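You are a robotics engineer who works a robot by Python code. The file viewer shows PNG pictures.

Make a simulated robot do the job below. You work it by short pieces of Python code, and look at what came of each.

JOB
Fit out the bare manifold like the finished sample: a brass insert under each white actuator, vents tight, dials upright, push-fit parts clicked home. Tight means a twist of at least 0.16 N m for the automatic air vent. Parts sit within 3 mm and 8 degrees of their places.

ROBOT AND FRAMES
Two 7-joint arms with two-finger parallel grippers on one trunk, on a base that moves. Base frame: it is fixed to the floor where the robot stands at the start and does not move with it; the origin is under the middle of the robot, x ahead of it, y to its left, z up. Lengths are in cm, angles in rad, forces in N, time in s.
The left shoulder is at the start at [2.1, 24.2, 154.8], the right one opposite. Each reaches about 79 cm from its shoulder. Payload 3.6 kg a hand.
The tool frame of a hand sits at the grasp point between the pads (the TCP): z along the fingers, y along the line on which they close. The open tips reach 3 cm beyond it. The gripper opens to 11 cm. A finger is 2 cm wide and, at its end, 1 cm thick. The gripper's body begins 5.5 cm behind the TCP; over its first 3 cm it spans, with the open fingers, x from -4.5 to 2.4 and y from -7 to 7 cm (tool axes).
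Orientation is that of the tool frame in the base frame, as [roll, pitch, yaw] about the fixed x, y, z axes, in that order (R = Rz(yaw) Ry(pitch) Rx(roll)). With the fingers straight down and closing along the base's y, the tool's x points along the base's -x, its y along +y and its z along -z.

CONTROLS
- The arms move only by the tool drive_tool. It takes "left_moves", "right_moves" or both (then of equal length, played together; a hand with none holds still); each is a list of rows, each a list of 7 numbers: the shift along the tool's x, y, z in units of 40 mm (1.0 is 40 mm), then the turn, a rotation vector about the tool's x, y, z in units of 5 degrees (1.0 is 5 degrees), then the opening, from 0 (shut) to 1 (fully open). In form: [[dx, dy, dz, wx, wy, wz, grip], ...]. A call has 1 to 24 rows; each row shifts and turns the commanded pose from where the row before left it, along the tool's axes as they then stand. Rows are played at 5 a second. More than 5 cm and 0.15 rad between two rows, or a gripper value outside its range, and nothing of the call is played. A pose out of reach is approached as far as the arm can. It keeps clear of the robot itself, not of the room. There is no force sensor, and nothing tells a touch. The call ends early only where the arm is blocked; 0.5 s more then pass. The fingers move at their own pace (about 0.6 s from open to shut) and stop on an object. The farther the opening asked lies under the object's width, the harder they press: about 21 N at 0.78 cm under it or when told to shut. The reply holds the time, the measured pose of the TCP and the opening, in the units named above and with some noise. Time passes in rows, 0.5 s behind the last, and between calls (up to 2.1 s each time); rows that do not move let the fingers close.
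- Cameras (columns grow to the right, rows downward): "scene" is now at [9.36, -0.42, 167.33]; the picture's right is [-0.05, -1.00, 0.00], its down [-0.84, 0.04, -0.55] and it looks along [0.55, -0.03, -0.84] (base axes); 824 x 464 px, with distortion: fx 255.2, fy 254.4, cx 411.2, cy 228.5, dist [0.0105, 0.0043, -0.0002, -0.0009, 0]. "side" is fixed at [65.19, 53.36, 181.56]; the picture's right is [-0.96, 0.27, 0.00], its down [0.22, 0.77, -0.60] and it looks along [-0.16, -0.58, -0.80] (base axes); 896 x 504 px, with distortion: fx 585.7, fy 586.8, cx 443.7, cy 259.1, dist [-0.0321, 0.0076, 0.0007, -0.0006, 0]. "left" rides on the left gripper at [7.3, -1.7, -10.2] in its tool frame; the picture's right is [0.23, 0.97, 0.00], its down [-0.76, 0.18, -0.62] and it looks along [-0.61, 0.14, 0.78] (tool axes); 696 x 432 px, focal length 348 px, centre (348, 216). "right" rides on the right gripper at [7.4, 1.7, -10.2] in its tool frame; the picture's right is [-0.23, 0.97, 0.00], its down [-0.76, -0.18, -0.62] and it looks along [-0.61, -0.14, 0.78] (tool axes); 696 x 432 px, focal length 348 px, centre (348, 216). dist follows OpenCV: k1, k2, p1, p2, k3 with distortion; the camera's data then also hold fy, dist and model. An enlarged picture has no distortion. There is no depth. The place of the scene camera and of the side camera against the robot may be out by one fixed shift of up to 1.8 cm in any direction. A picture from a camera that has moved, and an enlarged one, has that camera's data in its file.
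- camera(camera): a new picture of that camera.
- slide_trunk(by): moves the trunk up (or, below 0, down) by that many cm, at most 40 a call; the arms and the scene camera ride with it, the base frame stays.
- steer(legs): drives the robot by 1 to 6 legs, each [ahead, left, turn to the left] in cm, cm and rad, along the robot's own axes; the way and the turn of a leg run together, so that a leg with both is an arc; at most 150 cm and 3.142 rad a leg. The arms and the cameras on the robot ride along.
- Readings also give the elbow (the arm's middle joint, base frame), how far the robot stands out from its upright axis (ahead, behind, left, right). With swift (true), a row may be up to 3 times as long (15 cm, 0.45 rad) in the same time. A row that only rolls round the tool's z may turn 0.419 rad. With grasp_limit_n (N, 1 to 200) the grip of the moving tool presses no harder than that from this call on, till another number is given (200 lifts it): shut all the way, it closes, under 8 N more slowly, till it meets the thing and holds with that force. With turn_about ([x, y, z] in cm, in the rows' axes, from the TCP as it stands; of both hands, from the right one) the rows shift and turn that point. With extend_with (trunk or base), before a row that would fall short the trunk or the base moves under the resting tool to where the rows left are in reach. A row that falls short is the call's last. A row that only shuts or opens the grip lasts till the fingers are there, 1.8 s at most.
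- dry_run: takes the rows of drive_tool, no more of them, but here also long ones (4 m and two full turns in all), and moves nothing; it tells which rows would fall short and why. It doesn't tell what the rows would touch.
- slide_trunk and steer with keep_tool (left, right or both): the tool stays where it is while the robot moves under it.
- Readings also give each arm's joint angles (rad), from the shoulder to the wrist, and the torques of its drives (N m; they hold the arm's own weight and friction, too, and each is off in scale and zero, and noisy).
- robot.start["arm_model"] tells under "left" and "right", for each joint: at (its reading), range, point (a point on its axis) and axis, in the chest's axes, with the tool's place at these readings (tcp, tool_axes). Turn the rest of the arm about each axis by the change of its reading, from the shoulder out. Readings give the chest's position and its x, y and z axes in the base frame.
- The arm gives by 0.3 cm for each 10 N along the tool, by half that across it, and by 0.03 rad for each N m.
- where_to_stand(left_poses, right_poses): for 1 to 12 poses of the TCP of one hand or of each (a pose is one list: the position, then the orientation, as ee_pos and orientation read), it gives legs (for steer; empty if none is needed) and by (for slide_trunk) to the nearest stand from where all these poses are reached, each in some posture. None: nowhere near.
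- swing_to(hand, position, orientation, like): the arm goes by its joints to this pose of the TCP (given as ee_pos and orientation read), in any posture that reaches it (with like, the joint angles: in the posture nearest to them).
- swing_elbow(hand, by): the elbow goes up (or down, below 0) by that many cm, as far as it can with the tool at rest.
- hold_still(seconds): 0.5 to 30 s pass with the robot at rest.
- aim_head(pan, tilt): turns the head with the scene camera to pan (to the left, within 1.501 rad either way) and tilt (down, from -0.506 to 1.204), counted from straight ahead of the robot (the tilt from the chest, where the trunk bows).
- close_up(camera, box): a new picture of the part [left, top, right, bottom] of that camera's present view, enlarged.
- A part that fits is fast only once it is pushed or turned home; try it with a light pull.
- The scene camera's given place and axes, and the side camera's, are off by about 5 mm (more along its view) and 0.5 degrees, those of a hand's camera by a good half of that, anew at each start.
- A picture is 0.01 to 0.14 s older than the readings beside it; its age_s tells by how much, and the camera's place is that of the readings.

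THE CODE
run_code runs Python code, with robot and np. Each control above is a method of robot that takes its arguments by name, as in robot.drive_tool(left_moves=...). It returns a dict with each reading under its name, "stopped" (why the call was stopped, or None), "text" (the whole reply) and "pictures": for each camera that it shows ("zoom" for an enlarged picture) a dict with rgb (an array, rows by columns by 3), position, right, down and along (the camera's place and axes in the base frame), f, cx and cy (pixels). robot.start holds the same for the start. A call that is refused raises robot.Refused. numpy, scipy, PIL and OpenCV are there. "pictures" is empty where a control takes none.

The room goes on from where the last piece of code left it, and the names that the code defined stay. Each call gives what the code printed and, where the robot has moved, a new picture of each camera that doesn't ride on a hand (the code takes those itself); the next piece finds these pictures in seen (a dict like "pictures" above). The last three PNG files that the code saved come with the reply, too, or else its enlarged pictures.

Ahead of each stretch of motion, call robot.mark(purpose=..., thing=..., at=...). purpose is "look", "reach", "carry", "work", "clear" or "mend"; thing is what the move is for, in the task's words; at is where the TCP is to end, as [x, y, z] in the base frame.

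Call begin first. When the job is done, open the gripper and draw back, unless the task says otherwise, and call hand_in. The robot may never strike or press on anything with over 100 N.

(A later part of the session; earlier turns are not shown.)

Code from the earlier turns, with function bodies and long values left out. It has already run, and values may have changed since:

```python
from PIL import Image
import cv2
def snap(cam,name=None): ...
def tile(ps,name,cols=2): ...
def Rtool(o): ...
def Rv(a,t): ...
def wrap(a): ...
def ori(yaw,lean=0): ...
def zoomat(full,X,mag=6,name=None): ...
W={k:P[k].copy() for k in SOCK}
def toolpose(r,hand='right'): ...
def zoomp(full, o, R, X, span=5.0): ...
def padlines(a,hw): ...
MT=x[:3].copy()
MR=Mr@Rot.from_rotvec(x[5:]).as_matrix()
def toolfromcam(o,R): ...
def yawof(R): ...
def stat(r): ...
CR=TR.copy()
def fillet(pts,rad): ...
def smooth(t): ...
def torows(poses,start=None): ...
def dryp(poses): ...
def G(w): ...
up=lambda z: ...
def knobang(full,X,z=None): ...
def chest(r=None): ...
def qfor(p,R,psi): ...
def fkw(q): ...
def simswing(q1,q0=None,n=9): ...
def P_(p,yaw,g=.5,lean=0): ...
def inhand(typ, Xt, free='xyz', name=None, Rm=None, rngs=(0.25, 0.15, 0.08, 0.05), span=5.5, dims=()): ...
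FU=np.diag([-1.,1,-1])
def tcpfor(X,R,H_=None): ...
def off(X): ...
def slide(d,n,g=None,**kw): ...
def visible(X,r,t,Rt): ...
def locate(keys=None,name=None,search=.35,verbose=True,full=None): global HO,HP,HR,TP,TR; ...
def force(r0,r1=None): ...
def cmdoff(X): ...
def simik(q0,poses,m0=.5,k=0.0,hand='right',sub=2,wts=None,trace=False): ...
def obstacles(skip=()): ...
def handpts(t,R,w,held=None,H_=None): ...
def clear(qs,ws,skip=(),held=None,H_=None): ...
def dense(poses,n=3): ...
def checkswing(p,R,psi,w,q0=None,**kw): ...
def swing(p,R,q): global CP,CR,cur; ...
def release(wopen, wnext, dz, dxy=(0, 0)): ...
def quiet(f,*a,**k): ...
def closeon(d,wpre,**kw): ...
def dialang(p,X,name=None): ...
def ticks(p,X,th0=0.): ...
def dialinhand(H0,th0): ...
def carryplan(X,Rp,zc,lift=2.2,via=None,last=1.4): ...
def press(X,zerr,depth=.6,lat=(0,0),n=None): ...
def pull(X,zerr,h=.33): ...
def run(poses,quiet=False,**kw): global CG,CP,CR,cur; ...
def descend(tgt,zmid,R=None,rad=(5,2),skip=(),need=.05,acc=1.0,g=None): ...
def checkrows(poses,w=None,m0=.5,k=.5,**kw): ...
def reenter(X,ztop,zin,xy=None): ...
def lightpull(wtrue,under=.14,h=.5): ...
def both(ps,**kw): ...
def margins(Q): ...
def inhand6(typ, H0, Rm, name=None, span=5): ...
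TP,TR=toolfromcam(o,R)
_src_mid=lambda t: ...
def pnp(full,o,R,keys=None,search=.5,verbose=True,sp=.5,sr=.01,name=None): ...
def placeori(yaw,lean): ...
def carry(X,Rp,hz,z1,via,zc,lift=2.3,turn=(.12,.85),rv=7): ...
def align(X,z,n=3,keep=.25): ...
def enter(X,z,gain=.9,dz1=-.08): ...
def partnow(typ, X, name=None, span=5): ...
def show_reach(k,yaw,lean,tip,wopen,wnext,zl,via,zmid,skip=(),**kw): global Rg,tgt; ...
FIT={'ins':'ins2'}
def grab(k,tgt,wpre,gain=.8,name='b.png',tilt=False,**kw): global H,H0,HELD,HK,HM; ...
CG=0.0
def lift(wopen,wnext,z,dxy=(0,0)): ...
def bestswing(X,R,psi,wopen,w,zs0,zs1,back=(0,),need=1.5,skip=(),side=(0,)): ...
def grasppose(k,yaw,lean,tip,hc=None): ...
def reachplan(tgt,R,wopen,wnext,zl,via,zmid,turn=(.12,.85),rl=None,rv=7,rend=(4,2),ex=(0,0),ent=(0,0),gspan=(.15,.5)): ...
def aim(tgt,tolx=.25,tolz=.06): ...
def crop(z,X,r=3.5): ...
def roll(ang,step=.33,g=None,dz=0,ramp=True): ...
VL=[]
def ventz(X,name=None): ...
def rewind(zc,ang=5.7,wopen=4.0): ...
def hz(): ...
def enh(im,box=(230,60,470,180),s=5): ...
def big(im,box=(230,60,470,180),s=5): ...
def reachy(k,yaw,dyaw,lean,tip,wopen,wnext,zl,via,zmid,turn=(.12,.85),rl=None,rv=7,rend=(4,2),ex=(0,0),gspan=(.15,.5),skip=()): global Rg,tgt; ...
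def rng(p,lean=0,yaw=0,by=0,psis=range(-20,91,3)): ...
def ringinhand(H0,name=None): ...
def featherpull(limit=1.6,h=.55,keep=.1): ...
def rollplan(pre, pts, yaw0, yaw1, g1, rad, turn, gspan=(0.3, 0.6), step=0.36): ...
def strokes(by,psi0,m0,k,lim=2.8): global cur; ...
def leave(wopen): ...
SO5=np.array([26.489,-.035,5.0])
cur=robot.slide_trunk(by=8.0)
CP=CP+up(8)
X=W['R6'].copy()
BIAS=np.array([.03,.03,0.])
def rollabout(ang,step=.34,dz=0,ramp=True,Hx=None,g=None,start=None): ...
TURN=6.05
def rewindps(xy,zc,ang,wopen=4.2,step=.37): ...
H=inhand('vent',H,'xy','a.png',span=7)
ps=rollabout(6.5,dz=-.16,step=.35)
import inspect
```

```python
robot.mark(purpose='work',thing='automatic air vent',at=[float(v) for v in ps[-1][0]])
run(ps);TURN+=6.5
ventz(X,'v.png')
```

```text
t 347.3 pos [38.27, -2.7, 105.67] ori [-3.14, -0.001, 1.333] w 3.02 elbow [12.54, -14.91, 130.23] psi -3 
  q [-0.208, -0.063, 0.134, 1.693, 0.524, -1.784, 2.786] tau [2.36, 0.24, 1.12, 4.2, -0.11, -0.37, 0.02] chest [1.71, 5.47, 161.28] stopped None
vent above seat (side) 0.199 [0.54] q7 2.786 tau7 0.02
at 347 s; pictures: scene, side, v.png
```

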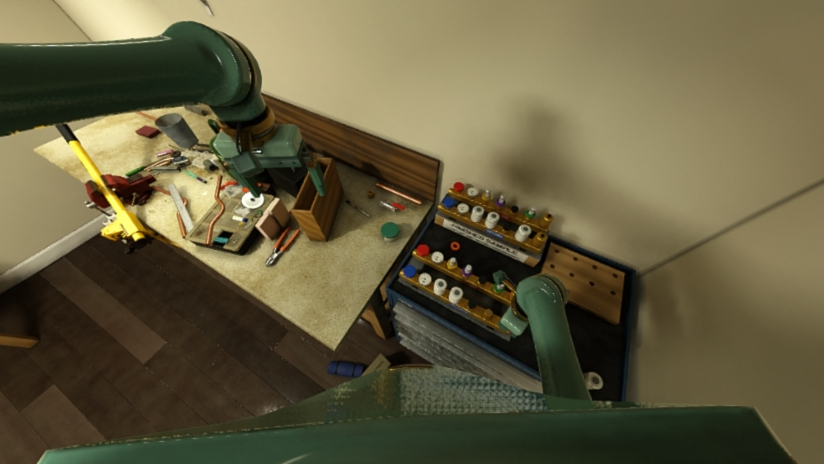

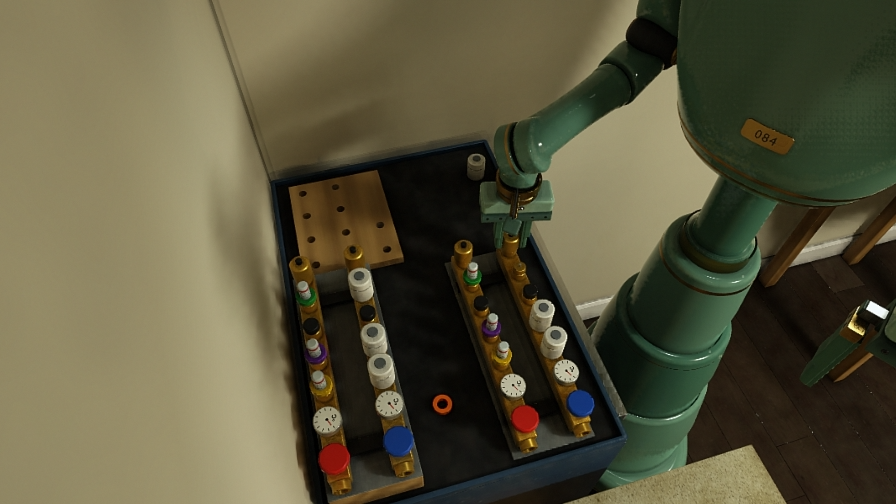

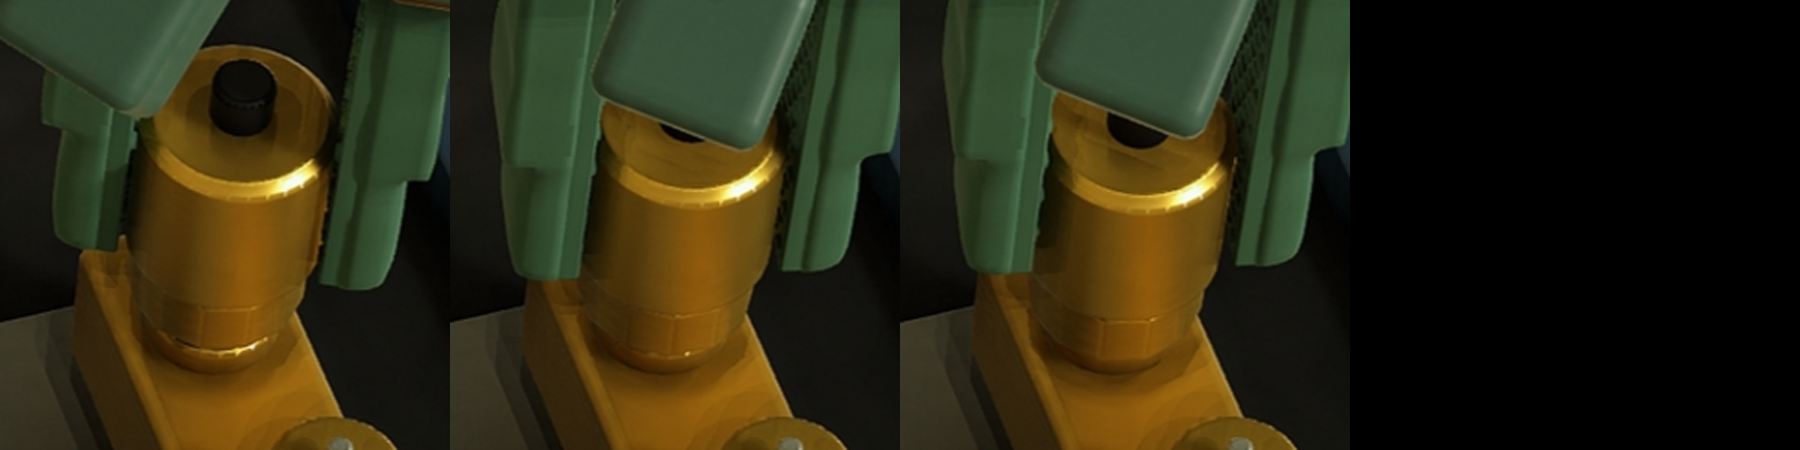

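```python
print(CP,TP,CG,BIAS)
ps=rewindps(X[:2]+[-.01,-.02],105.85,6.5)
print(len(ps)); dryp(ps)
```

```text
[ 38.249  -2.925 105.89 ] [ 38.264  -2.891 105.98 ] 0.0 [0.03 0.03 0.  ]
21
dry 21 every row is in reach
at 347 s; pictures: scene, side
```

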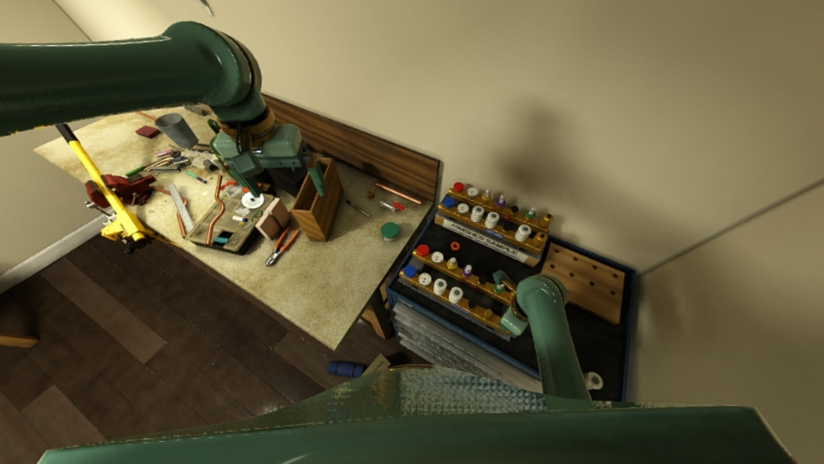

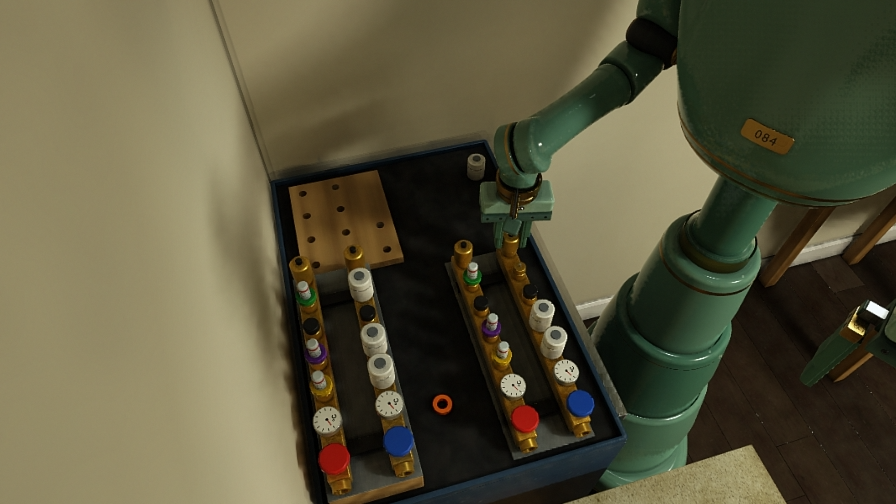

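```python
TP=np.array(cur['right_ee_pos'])+[-.05,-.21,.19]
ps=rewindps(X[:2]+[-.01,-.02],105.85,6.5)
robot.mark(purpose='work',thing='automatic air vent',at=[float(v) for v in ps[-1][0]])
run(ps)
```

```text
t 352.6 pos [38.21, -2.82, 105.64] ori [-3.141, 0.005, 1.558] w 2.99 elbow [36.63, -26.27, 141.22] psi 87 
  q [0.461, 0.845, -1.391, 1.688, 1.042, -1.225, -2.777] tau [7.35, 5.33, 4.47, 3.74, 0.54, 0.04, -0.05] chest [1.75, 5.4, 161.39] stopped None
at 353 s; pictures: scene, side
```

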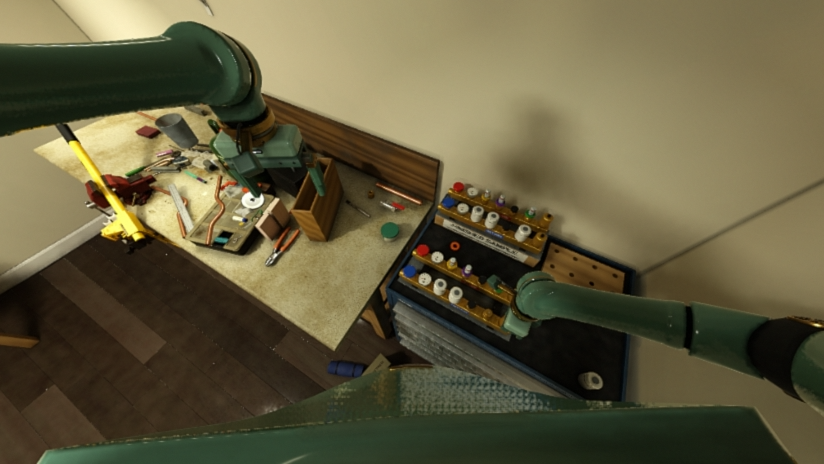

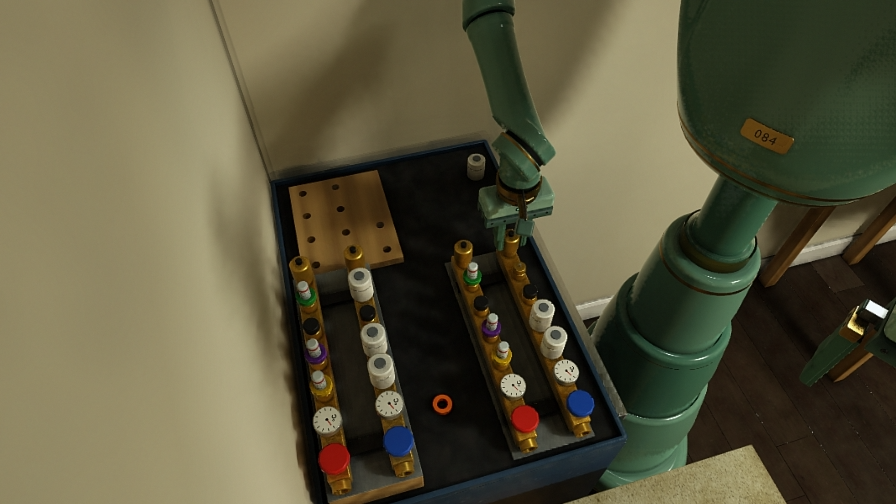

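```python
locate(verbose=False)
exp=FU@TR.T@(X+up(.17)-TP);HM=FU@TR.T
print(exp)
H2=inhand(FIT.get('vent','vent'),exp,'xy','b.png',Rm=HM,span=7)
print(TP+TR@FU@H2-X, CP+CR@FU@np.r_[H2[:2],0]-X)
ventz(X)
```

```text
tool by camera [ 38.257  -2.933 105.706] tilt [-0.239 -0.262] yaw -1.5848 | -reading [ 0.047 -0.113  0.066] | -command [ 0.022 -0.013 -0.144]
[-0.055  0.008 -4.836]
in hand (upright tool frame) [-0.026 -0.    -4.836] [0.61] 
[-0.008 -0.029  0.17 ] [-0.01   0.006  5.15 ]
vent above seat (side) 0.208 [0.62] q7 -2.777 tau7 -0.05
at 353 s; pictures: b.png
```

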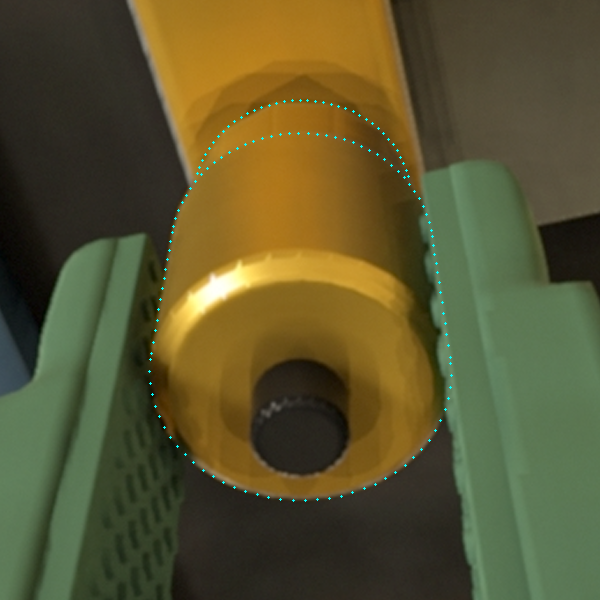

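```python
H=np.array([.01,0,-4.84])
ps=rollabout(4.9,dz=-.12,step=.35);dryp(ps)
robot.mark(purpose='work',thing='automatic air vent',at=[float(v) for v in ps[-1][0]])
run(ps);TURN+=4.9
ventz(X,'v.png')
```

```text
dry 16 every row is in reach
t 356.2 pos [38.34, -2.77, 105.44] ori [-3.139, 0.003, 2.941] w 2.99 elbow [20.58, -24.07, 132.05] psi 32 
  q [-0.161, 0.382, -0.321, 1.681, 0.817, -1.684, 1.621] tau [7.34, 3.47, 4.1, 6.15, -0.24, 0.21, 0.05] chest [1.56, 5.46, 161.2] stopped None
vent above seat (side) 0.108 [0.48] q7 1.621 tau7 0.05
at 356 s; pictures: scene, side, v.png
```

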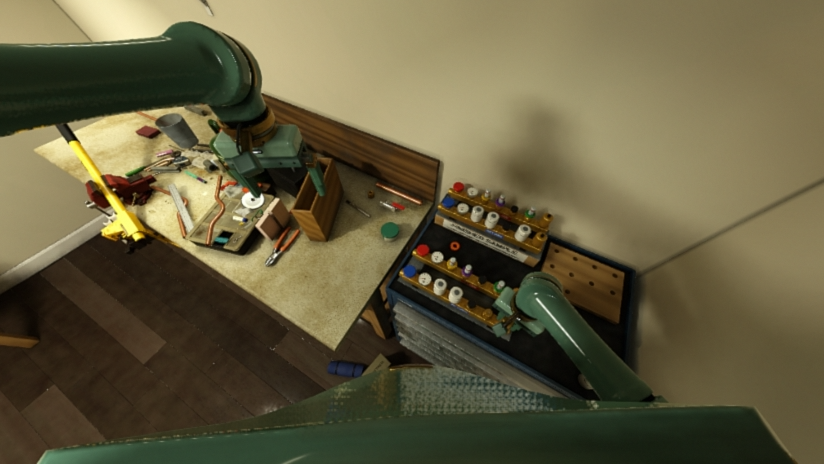

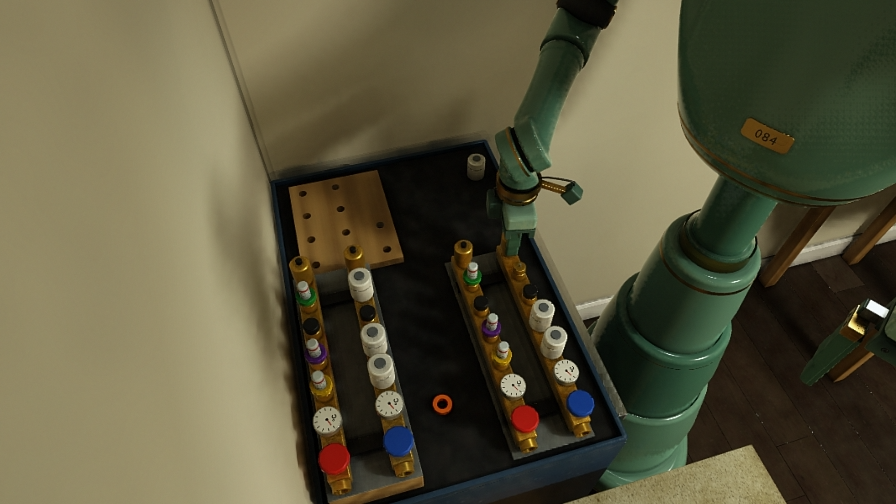

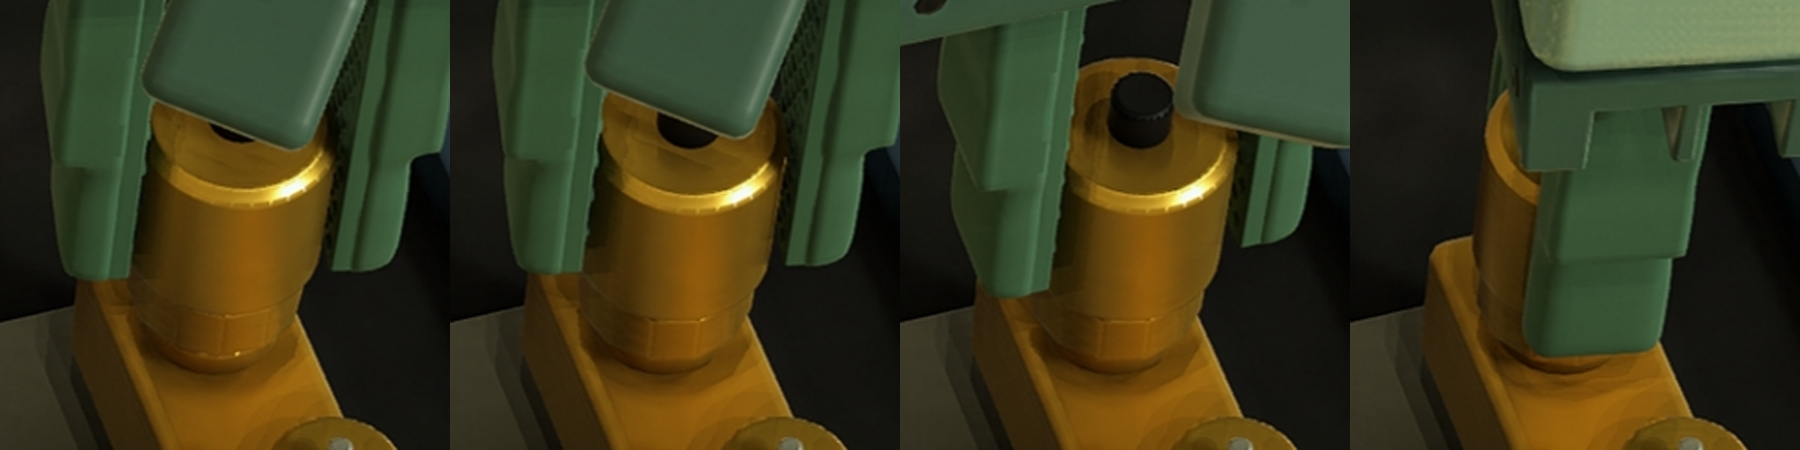

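```python
HPS=[snap('right')]
def tstep(a,dz=-.012):
    global TURN
    ps=rollabout(a,dz=dz,step=.15,ramp=False)
    robot.mark(purpose='work',thing='automatic air vent',at=[float(v) for v in ps[-1][0]])
    run(ps,quiet=True);TURN+=a;HPS.append(snap('right'))
    print('TURN %.2f'%TURN,'q7',cur['right_joint angles'][6],'tau7',cur['right_joint torques'][6],'yaw lag %.3f'%(((yawof(toolpose(cur)[1])-yawof(CR))+np.pi)%(2*np.pi)-np.pi))
    return cur['right_joint torques'][6]
for a in (.55,.55,.5):
    if tstep(a)>=.17: break
print(robot.start['arm_model']['right'])
```

```text
TURN 18.00 q7 2.037 tau7 0.03 yaw lag -0.007
TURN 18.55 q7 2.431 tau7 0.19 yaw lag -0.003
{'at': [0.44803, -0.18186, 0.36146, 1.70065, 0.89256, -2.80457, 0.81577], 'range': [[-1.15192, 2.96706], [-0.40143, 2.56563], [-2.56563, 2.56563], [0.03491, 2.51327], [-2.86234, 2.86234], [-2.86234, 2.86234], [-3.00197, 3.00197]], 'point': [[1.94, -17.37, 0.03], [1.94, -24.17, 0.03], [5.93, -22.48, -8.27], [17.78, -19.54, -26.61], [26.79, -22.54, -24.8], [42.61, -29.76, -15.8], [42.63, -29.76, -21.3]], 'axis': [[0.0, -1.0, 0.0], [-0.9011, 0.0, -0.4336], [0.4265, 0.1809, -0.8862], [-0.2452, -0.92, -0.3058], [0.8081, -0.3682, 0.4598], [0.6321, -0.5934, -0.4983], [0.0028, -0.0001, -1.0]], 'slides': [False, False, False, False, False, False, False], 'tcp': [42.67, -29.76, -34.8], 'tool_axes': [[-1.0, -0.0001, -0.0028], [-0.0001, 1.0, -0.0001], [0.0028, -0.0001, -1.0]]}
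at 358 s; pictures: scene, side
```

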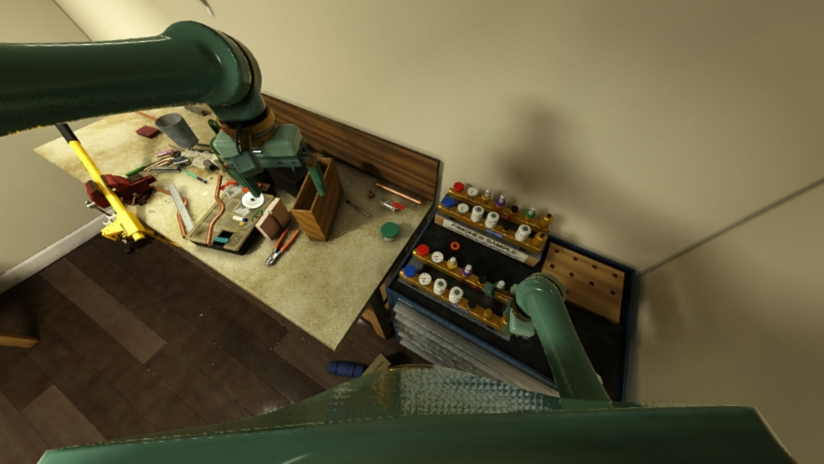

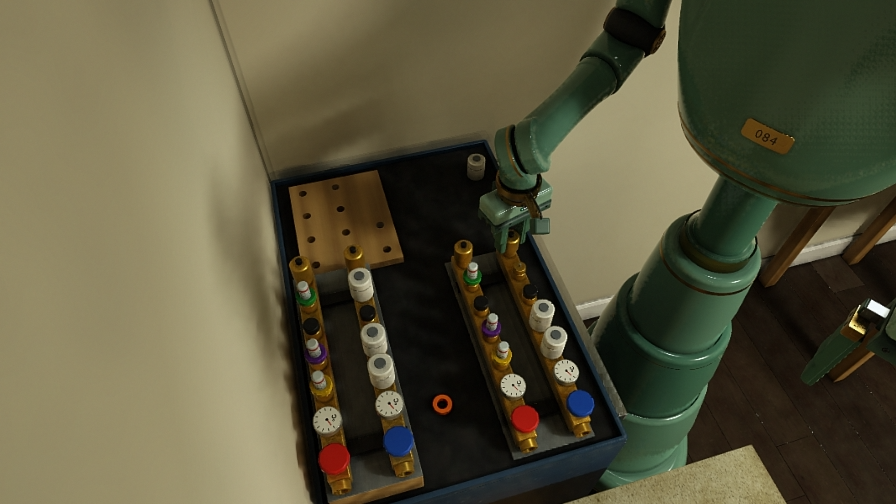

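```python
tstep(.45,dz=0.)
ventz(X)
ims=[]
for P in HPS:
    z=zoomp(P,FU@MT,FU@MR,np.array([0,0,-4.84+2.5]),6)
    ims.append(Image.fromarray(z['rgb']).resize((450,450)))
tile(ims,'v.png',4)
```

```text
TURN 19.00 q7 2.723 tau7 0.32 yaw lag 0.007
vent above seat (side) 0.069 [0.61] q7 2.723 tau7 0.32
Traceback (most recent call last):
  File "code226", line 7, in <module>
    tile(ims,'v.png',4)
    ~~~~^^^^^^^^^^^^^^^
  File "code9", line 3, in tile
    h=max(i.shape[0] for i in ims);w=max(i.shape[1] for i in ims)
  File "code9", line 3, in <genexpr>
    h=max(i.shape[0] for i in ims);w=max(i.shape[1] for i in ims)
          ^^^^^^^
AttributeError: 'Image' object has no attribute 'shape'. Did you mean: 'save'?
at 359 s; pictures: scene, side, 2116_zoom.png, 2117_zoom.png, 2118_zoom.png
```

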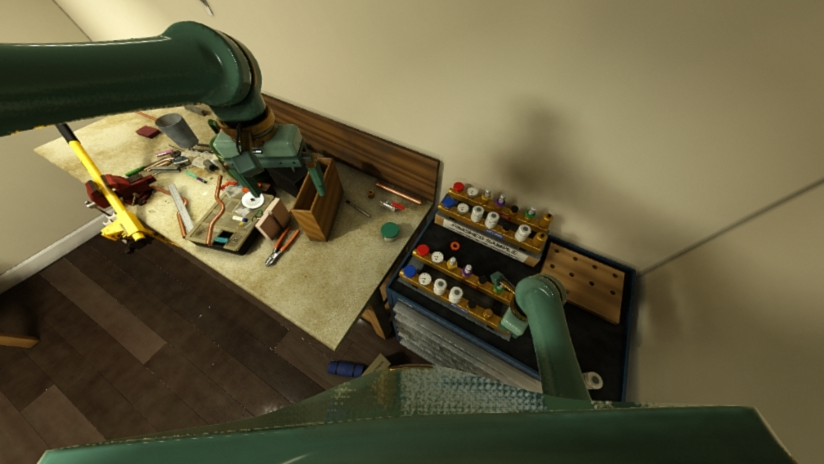

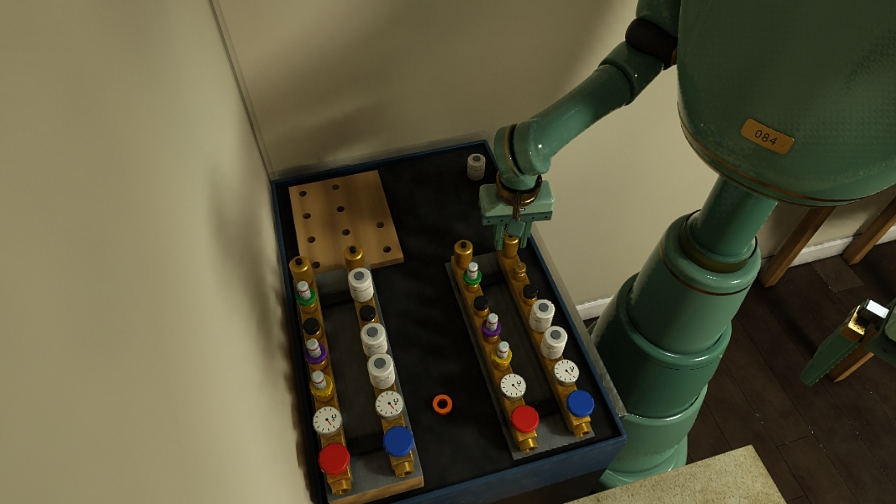

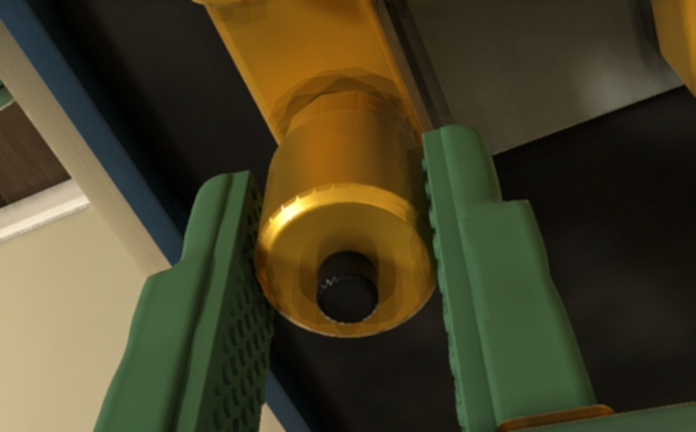

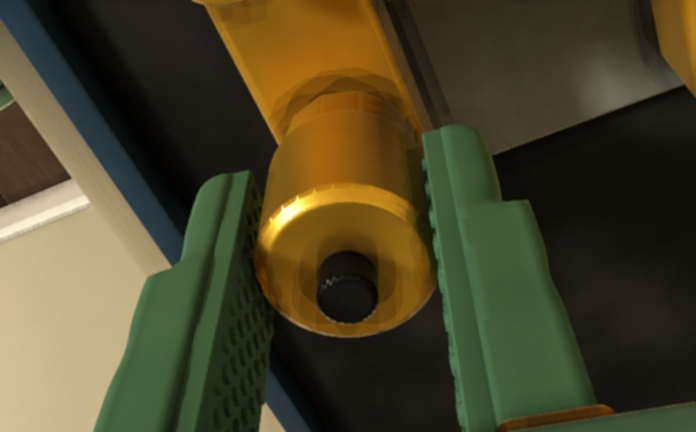

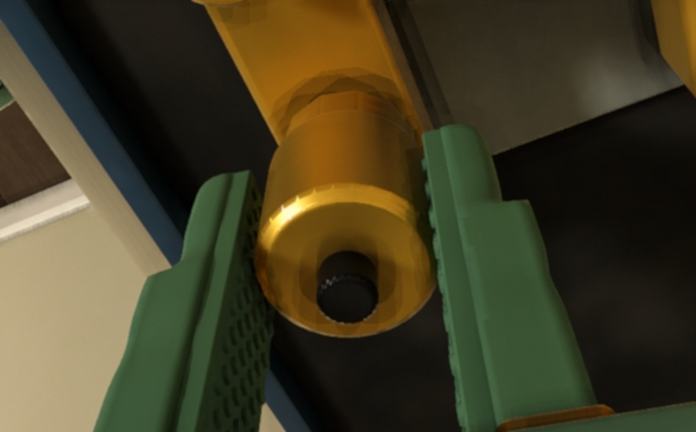

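```python
r=robot.camera(camera='right');print([k for k in r.keys()])
for i in range(6):
    r=robot.camera(camera='right');print(r.get('time_s'),r.get('right_joint torques'))
for v in VL: print(v[:3])
ims=[]
for P in HPS:
    ims.append(np.ascontiguousarray(P['rgb'][130:330,250:450]))
ims=[np.array(Image.fromarray(i).resize((450,450),Image.LANCZOS)) for i in ims]
tile(ims,'h.png',4)
print(len(VL))
```

```text
['stopped', 'text', 'taken', 'pictures']
None None
None None
None None
None None
None None
None None
(333.7, -2.777, np.float64(0.4744931818315621))
(337.9, 2.773, np.float64(0.3166658006107639))
(347.3, 2.786, np.float64(0.1988143566876488))
(352.6, -2.777, np.float64(0.20823441131942388))
(356.2, 1.621, np.float64(0.10834078555735971))
(359.3, 2.723, np.float64(0.06903484378202052))
6
at 359 s; pictures: h.png
```

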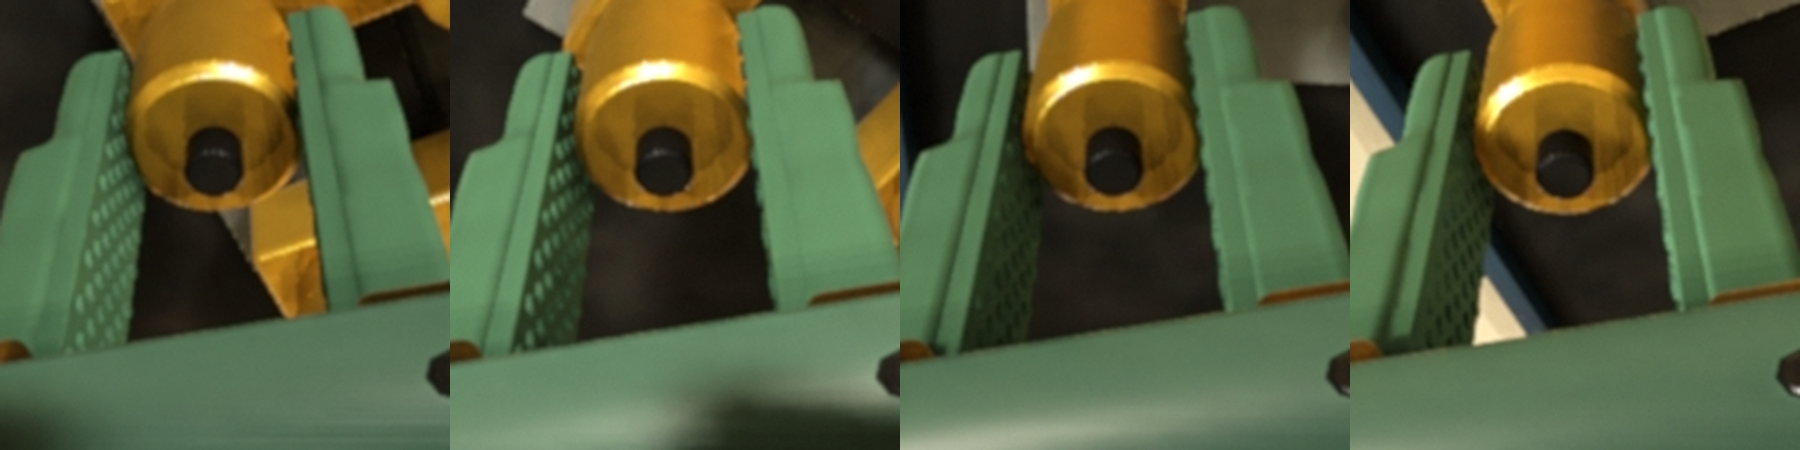

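```python
import linecache
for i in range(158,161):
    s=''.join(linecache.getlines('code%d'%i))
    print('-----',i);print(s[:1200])
sd=snap('side');ims=[]
for P_ in (W['F6'],W['R6'],W['F6']+SO5,W['R6']+SO5):
    ims.append(crop(zoomat(sd,P_+up(2),6),P_+up(2),3.5))
tile(ims,'v.png',4)
```

```text
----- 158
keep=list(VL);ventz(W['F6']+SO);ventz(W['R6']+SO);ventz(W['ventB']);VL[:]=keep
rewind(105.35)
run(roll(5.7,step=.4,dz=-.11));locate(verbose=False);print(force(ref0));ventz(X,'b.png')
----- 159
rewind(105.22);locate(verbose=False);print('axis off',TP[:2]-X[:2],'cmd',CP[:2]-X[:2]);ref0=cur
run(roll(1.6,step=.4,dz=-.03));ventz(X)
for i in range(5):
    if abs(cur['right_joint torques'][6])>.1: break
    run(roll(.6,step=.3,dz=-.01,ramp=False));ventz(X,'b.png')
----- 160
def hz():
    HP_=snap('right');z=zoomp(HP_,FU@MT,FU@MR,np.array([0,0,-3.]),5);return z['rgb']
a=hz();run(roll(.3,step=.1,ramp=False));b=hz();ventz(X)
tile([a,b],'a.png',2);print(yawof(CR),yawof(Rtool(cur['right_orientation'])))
at 359 s; pictures: v.png
```

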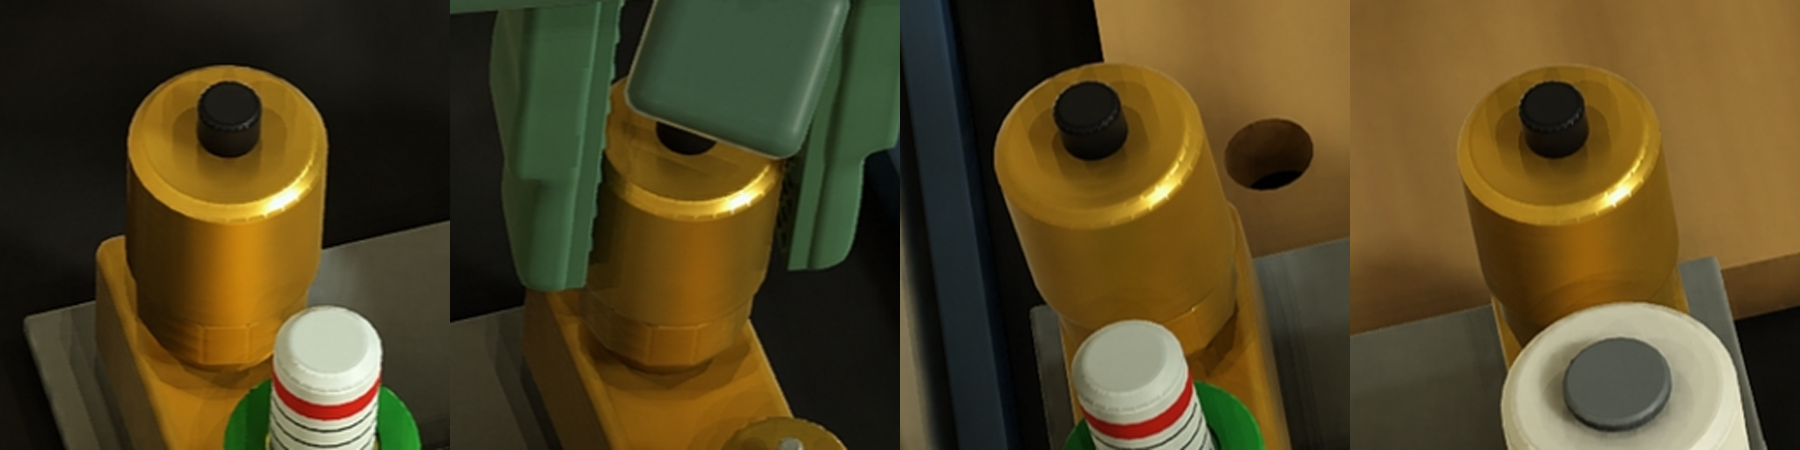

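```python
for i in range(2):
    r=robot.hold_still(seconds=.5);print(r['time_s'],r['right_joint torques'],r['right_joint angles'][6],wrap(yawof(Rtool(r['right_orientation']))-yawof(CR)),r['right_grip_width'])
cur=r
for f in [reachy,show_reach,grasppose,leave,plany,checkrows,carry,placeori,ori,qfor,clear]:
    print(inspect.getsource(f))
```

```text
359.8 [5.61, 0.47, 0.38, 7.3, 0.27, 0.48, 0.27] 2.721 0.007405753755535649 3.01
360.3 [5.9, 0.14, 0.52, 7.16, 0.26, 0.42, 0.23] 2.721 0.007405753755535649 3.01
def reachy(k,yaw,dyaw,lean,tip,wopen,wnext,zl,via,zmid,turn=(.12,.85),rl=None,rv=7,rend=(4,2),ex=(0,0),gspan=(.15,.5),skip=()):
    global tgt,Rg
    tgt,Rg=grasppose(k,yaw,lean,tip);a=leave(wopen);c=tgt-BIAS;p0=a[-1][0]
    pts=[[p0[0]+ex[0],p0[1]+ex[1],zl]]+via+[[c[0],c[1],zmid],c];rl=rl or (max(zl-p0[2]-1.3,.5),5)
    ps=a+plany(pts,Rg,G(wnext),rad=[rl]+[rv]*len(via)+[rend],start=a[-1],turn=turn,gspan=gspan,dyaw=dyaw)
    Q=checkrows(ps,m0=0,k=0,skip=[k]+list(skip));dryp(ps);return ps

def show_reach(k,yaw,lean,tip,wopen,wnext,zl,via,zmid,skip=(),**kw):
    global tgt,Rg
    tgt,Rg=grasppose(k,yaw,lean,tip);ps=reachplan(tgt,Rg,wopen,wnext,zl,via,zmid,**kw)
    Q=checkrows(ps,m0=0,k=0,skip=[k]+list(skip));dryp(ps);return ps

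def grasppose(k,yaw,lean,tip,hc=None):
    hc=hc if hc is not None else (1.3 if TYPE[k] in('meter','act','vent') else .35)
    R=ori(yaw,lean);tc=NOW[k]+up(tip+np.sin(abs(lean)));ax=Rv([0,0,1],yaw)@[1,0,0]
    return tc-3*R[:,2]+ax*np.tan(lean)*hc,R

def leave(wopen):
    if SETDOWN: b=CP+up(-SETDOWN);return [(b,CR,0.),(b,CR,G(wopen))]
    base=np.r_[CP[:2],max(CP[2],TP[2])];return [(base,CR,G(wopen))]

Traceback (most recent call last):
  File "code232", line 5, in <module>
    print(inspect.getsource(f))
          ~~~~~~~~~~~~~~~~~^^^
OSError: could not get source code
at 360 s; pictures: scene, side
```

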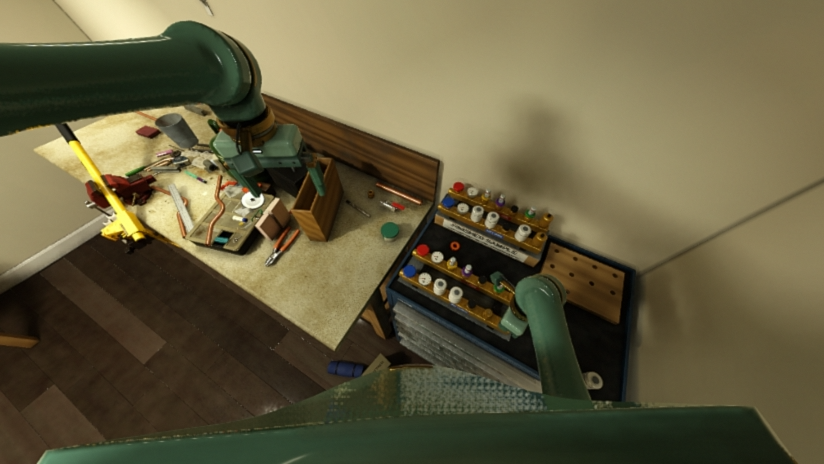

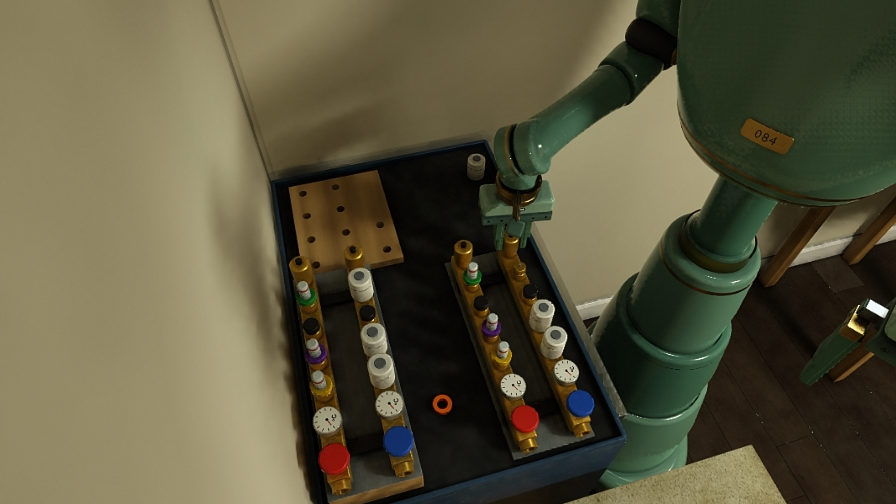

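```python
import os,glob
for i in range(4):
    r=robot.hold_still(seconds=.5);print(r['time_s'],r['right_joint torques'][6],r['right_joint angles'][6],round(wrap(yawof(Rtool(r['right_orientation']))-yawof(CR)),4),r['right_grip_width'])
cur=r
```

```text
360.8 0.24 2.721 0.0054 3.01
361.4 0.23 2.721 0.0054 3.01
361.9 0.24 2.723 0.0054 3.01
362.4 0.22 2.723 0.0054 3.01
at 362 s; pictures: scene, side
```

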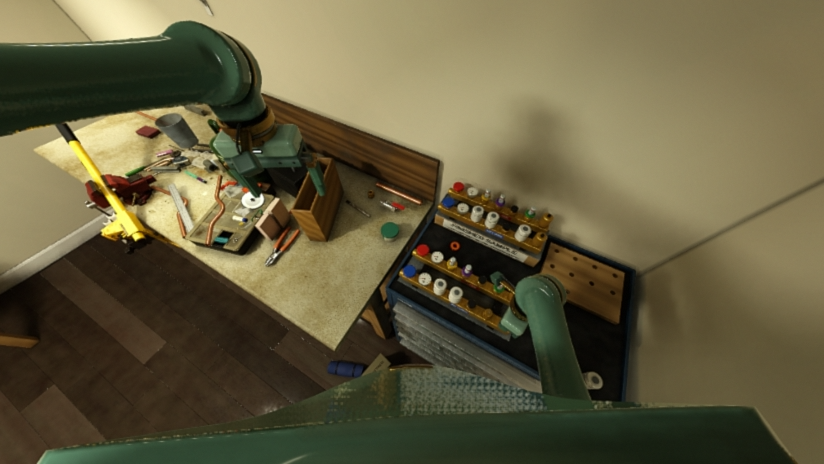

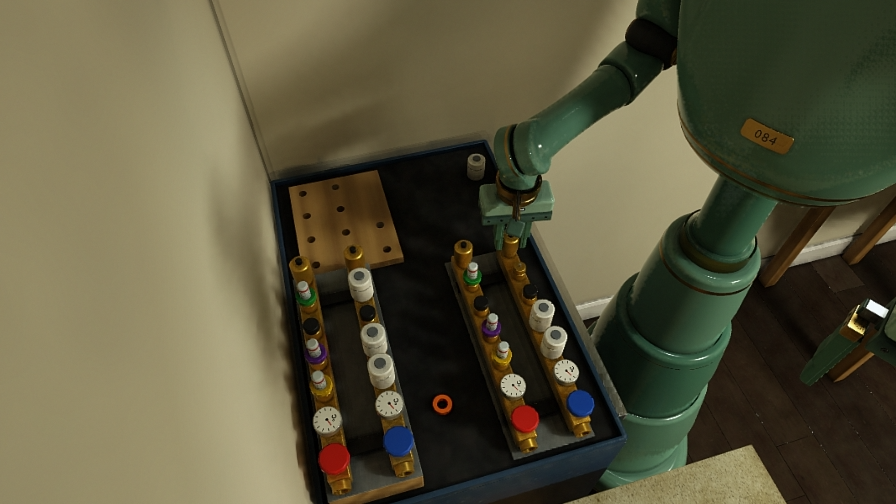

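```python
fs=sorted(glob.glob('pics/*.png'));print(len(fs),fs[:3],fs[-3:])
im=Image.open(fs[-1]);print(im.size,{k:str(v)[:400] for k,v in im.info.items()})
zs=[f for f in fs if 'zoom' in f];im=Image.open(zs[-1]);print(zs[-1],im.size,{k:str(v)[:600] for k,v in im.info.items()})
```

```text
1979 ['pics/000_left.png', 'pics/000_right.png', 'pics/000_scene.png'] ['pics/997_zoom.png', 'pics/998_zoom.png', 'pics/999_zoom.png']
(696, 432) {}
pics/999_zoom.png (696, 432) {}
at 362 s; pictures: none, as the robot has not moved
```

```python
num=lambda f:int(os.path.basename(f).split('_')[0])
zs=sorted(zs,key=num);im=Image.open(zs[-1]);im.load();print(zs[-1],im.size,im.info,getattr(im,'text',None))
side=[f for f in zs if Image.open(f).size!=(696,432)]
print(len(side),[(num(f),Image.open(f).size) for f in side][-130:])
```

```text
pics/2131_zoom.png (896, 506) {} {}
238 [(199, (896, 506)), (200, (824, 460)), (202, (896, 506)), (203, (824, 460)), (206, (896, 506)), (207, (824, 460)), (209, (896, 506)), (210, (824, 460)), (212, (896, 506)), (213, (824, 460)), (214, (896, 506)), (215, (824, 460)), (217, (896, 506)), (218, (824, 460)), (219, (896, 506)), (221, (896, 506)), (222, (824, 460)), (224, (896, 506)), (225, (824, 460)), (227, (896, 506)), (228, (824, 460)), (229, (896, 506)), (230, (824, 460)), (232, (824, 460)), (233, (896, 506)), (234, (896, 506)), (235, (824, 460)), (237, (896, 506)), (238, (824, 460)), (240, (896, 506)), (241, (824, 460)), (244, (896, 506)), (245, (824, 460)), (247, (824, 460)), (248, (824, 460)), (249, (896, 506)), (251, (824, 460)), (252, (896, 506)), (253, (824, 460)), (254, (896, 506)), (255, (824, 460)), (256, (896, 506)), (258, (824, 460)), (259, (896, 506)), (262, (824, 460)), (263, (896, 506)), (264, (824, 460)), (265, (896, 506)), (266, (824, 460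)), (267, (896, 506)), (269, (824, 460)), (270, (896, 506)), (276, (824, 460)), (341, (896, 506)), (342, (896, 506)), (343, (896, 506)), (344, (896, 506)), (456, (896, 506)), (494, (896, 506)), (495, (896, 506)), (497, (896, 506)), (498, (896, 506)), (522, (896, 506)), (523, (896, 506)), (524, (896, 506)), (739, (896, 506)), (1135, (896, 506)), (1136, (896, 506)), (1137, (896, 506)), (1212, (896, 506)), (1213, (896, 506)), (1214, (824, 460)), (1215, (824, 460)), (1500, (896, 506)), (1501, (896, 506)), (1502, (824, 460)), (1503, (824, 460)), (1532, (896, 506)), (1533, (896, 506)), (1534, (896, 506)), (1535, (824, 460)), (1564, (896, 506)), (1572, (896, 506)), (1575, (896, 506)), (1582, (896, 506)), (1591, (896, 506)), (1594, (896, 506)), (1596, (896, 506)), (1598, (896, 506)), (1606, (896, 506)), (1617, (896, 506)), (1625, (896, 506)), (1651, (896, 506)), (1831, (896, 506)), (1832, (896, 506)), (1834, (896, 506)), (1835, (896, 506)), (1836, (896, 506)), (1837, (896, 506)), (1838, (896, 506)), (1854, (896, 506)), (1870, (896, 506)), (1883, (896, 506)), (1884, (896, 506)), (1885, (896, 506)), (1886, (896, 506)), (1894, (896, 506)), (1911, (896, 506)), (1912, (896, 506)), (1939, (896, 506)), (1947, (896, 506)), (1955, (896, 506)), (1968, (896, 506)), (1969, (896, 506)), (1970, (896, 506)), (1971, (896, 506)), (1972, (896, 506)), (1991, (896, 506)), (2049, (896, 506)), (2050, (896, 506)), (2061, (896, 506)), (2069, (896, 506)), (2087, (896, 506)), (2099, (896, 506)), (2103, (896, 506)), (2114, (896, 506)), (2128, (896, 506)), (2129, (896, 506)), (2130, (896, 506)), (2131, (896, 506))]
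at 362 s; pictures: none, as the robot has not moved
```

```python
ims=[]
for n in (1598,1606,1617,1625,1651,2128):
    im=np.array(Image.open('pics/%d_zoom.png'%n).convert('RGB'))
    c=im[253-150:253+170,448-140:448+140];c=(255*(c/255.)**.7).astype(np.uint8)
    c=cv2.resize(c,None,fx=2,fy=2,interpolation=cv2.INTER_CUBIC);cv2.putText(c,str(n),(5,25),0,.8,(255,255,255),2);ims.append(c)
tile(ims,'v.png',3)
print([f for f in sorted(fs,key=num) if 1590<=num(f)<=1652])
```

```text
['pics/1590_side.png', 'pics/1591_zoom.png', 'pics/1592_scene.png', 'pics/1592_side.png', 'pics/1593_side.png', 'pics/1594_zoom.png', 'pics/1595_side.png', 'pics/1596_zoom.png', 'pics/1597_side.png', 'pics/1598_zoom.png', 'pics/1601_right.png', 'pics/1602_zoom.png', 'pics/1603_zoom.png', 'pics/1604_zoom.png', 'pics/1605_side.png', 'pics/1606_zoom.png', 'pics/1607_scene.png', 'pics/1607_side.png', 'pics/1609_right.png', 'pics/1610_zoom.png', 'pics/1611_zoom.png', 'pics/1612_zoom.png', 'pics/1613_zoom.png', 'pics/1614_zoom.png', 'pics/1616_side.png', 'pics/1617_zoom.png', 'pics/1618_scene.png', 'pics/1618_side.png', 'pics/1619_right.png', 'pics/1620_zoom.png', 'pics/1622_right.png', 'pics/1623_zoom.png', 'pics/1624_side.png', 'pics/1625_zoom.png', 'pics/1626_scene.png', 'pics/1626_side.png', 'pics/1627_right.png', 'pics/1628_zoom.png', 'pics/1629_zoom.png', 'pics/1630_zoom.png', 'pics/1631_zoom.png', 'pics/1632_zoom.png', 'pics/1634_scene.png', 'pics/1634_side.png', 'pics/1636_scene.png', 'pics/1636_side.png', 'pics/1639_scene.png', 'pics/1639_side.png', 'pics/1640_right.png', 'pics/1641_zoom.png', 'pics/1642_zoom.png', 'pics/1645_right.png', 'pics/1646_zoom.png', 'pics/1647_zoom.png', 'pics/1648_zoom.png', 'pics/1649_zoom.png', 'pics/1650_side.png', 'pics/1651_zoom.png', 'pics/1652_scene.png', 'pics/1652_side.png']
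at 362 s; pictures: v.png
```

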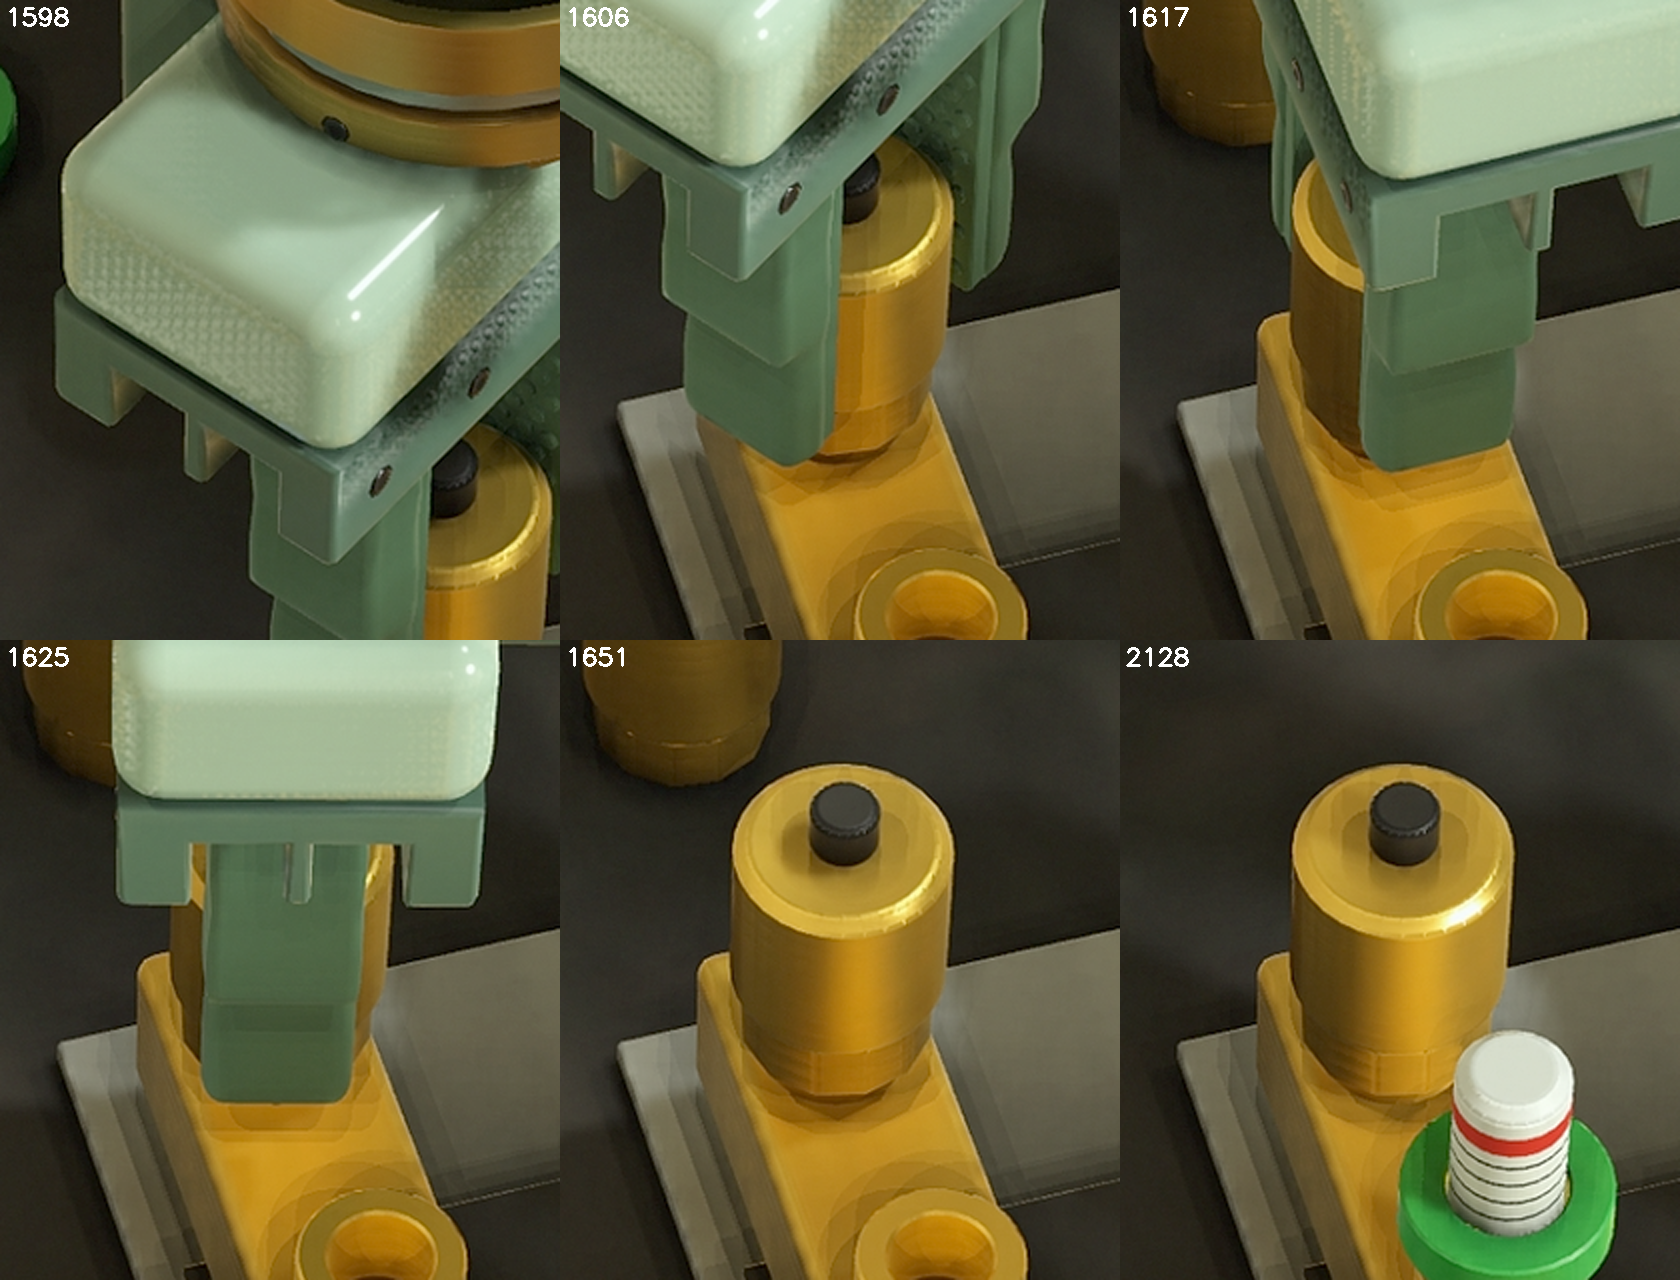

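```python
ims=[]
for n in (1620,1623,1628,1629,1630,1631,1632,1641,1642):
    im=np.array(Image.open('pics/%d_zoom.png'%n).convert('RGB'));c=(255*(im/255.)**.7).astype(np.uint8).copy();cv2.putText(c,str(n),(5,25),0,.8,(255,255,255),2);ims.append(c)
tile(ims,'v.png',3)
a_=np.array(Image.open('pics/1620_zoom.png').convert('RGB'));b_=np.array(Image.open('pics/1623_zoom.png').convert('RGB'))
bx=(230,50,470,340)
Image.fromarray(np.vstack([np.hstack([big(a_,bx,s=3),big(b_,bx,s=3)]),np.hstack([enh(a_,bx,s=3),enh(b_,bx,s=3)])])).save('a.png')
```

```text
at 362 s; pictures: a.png
```

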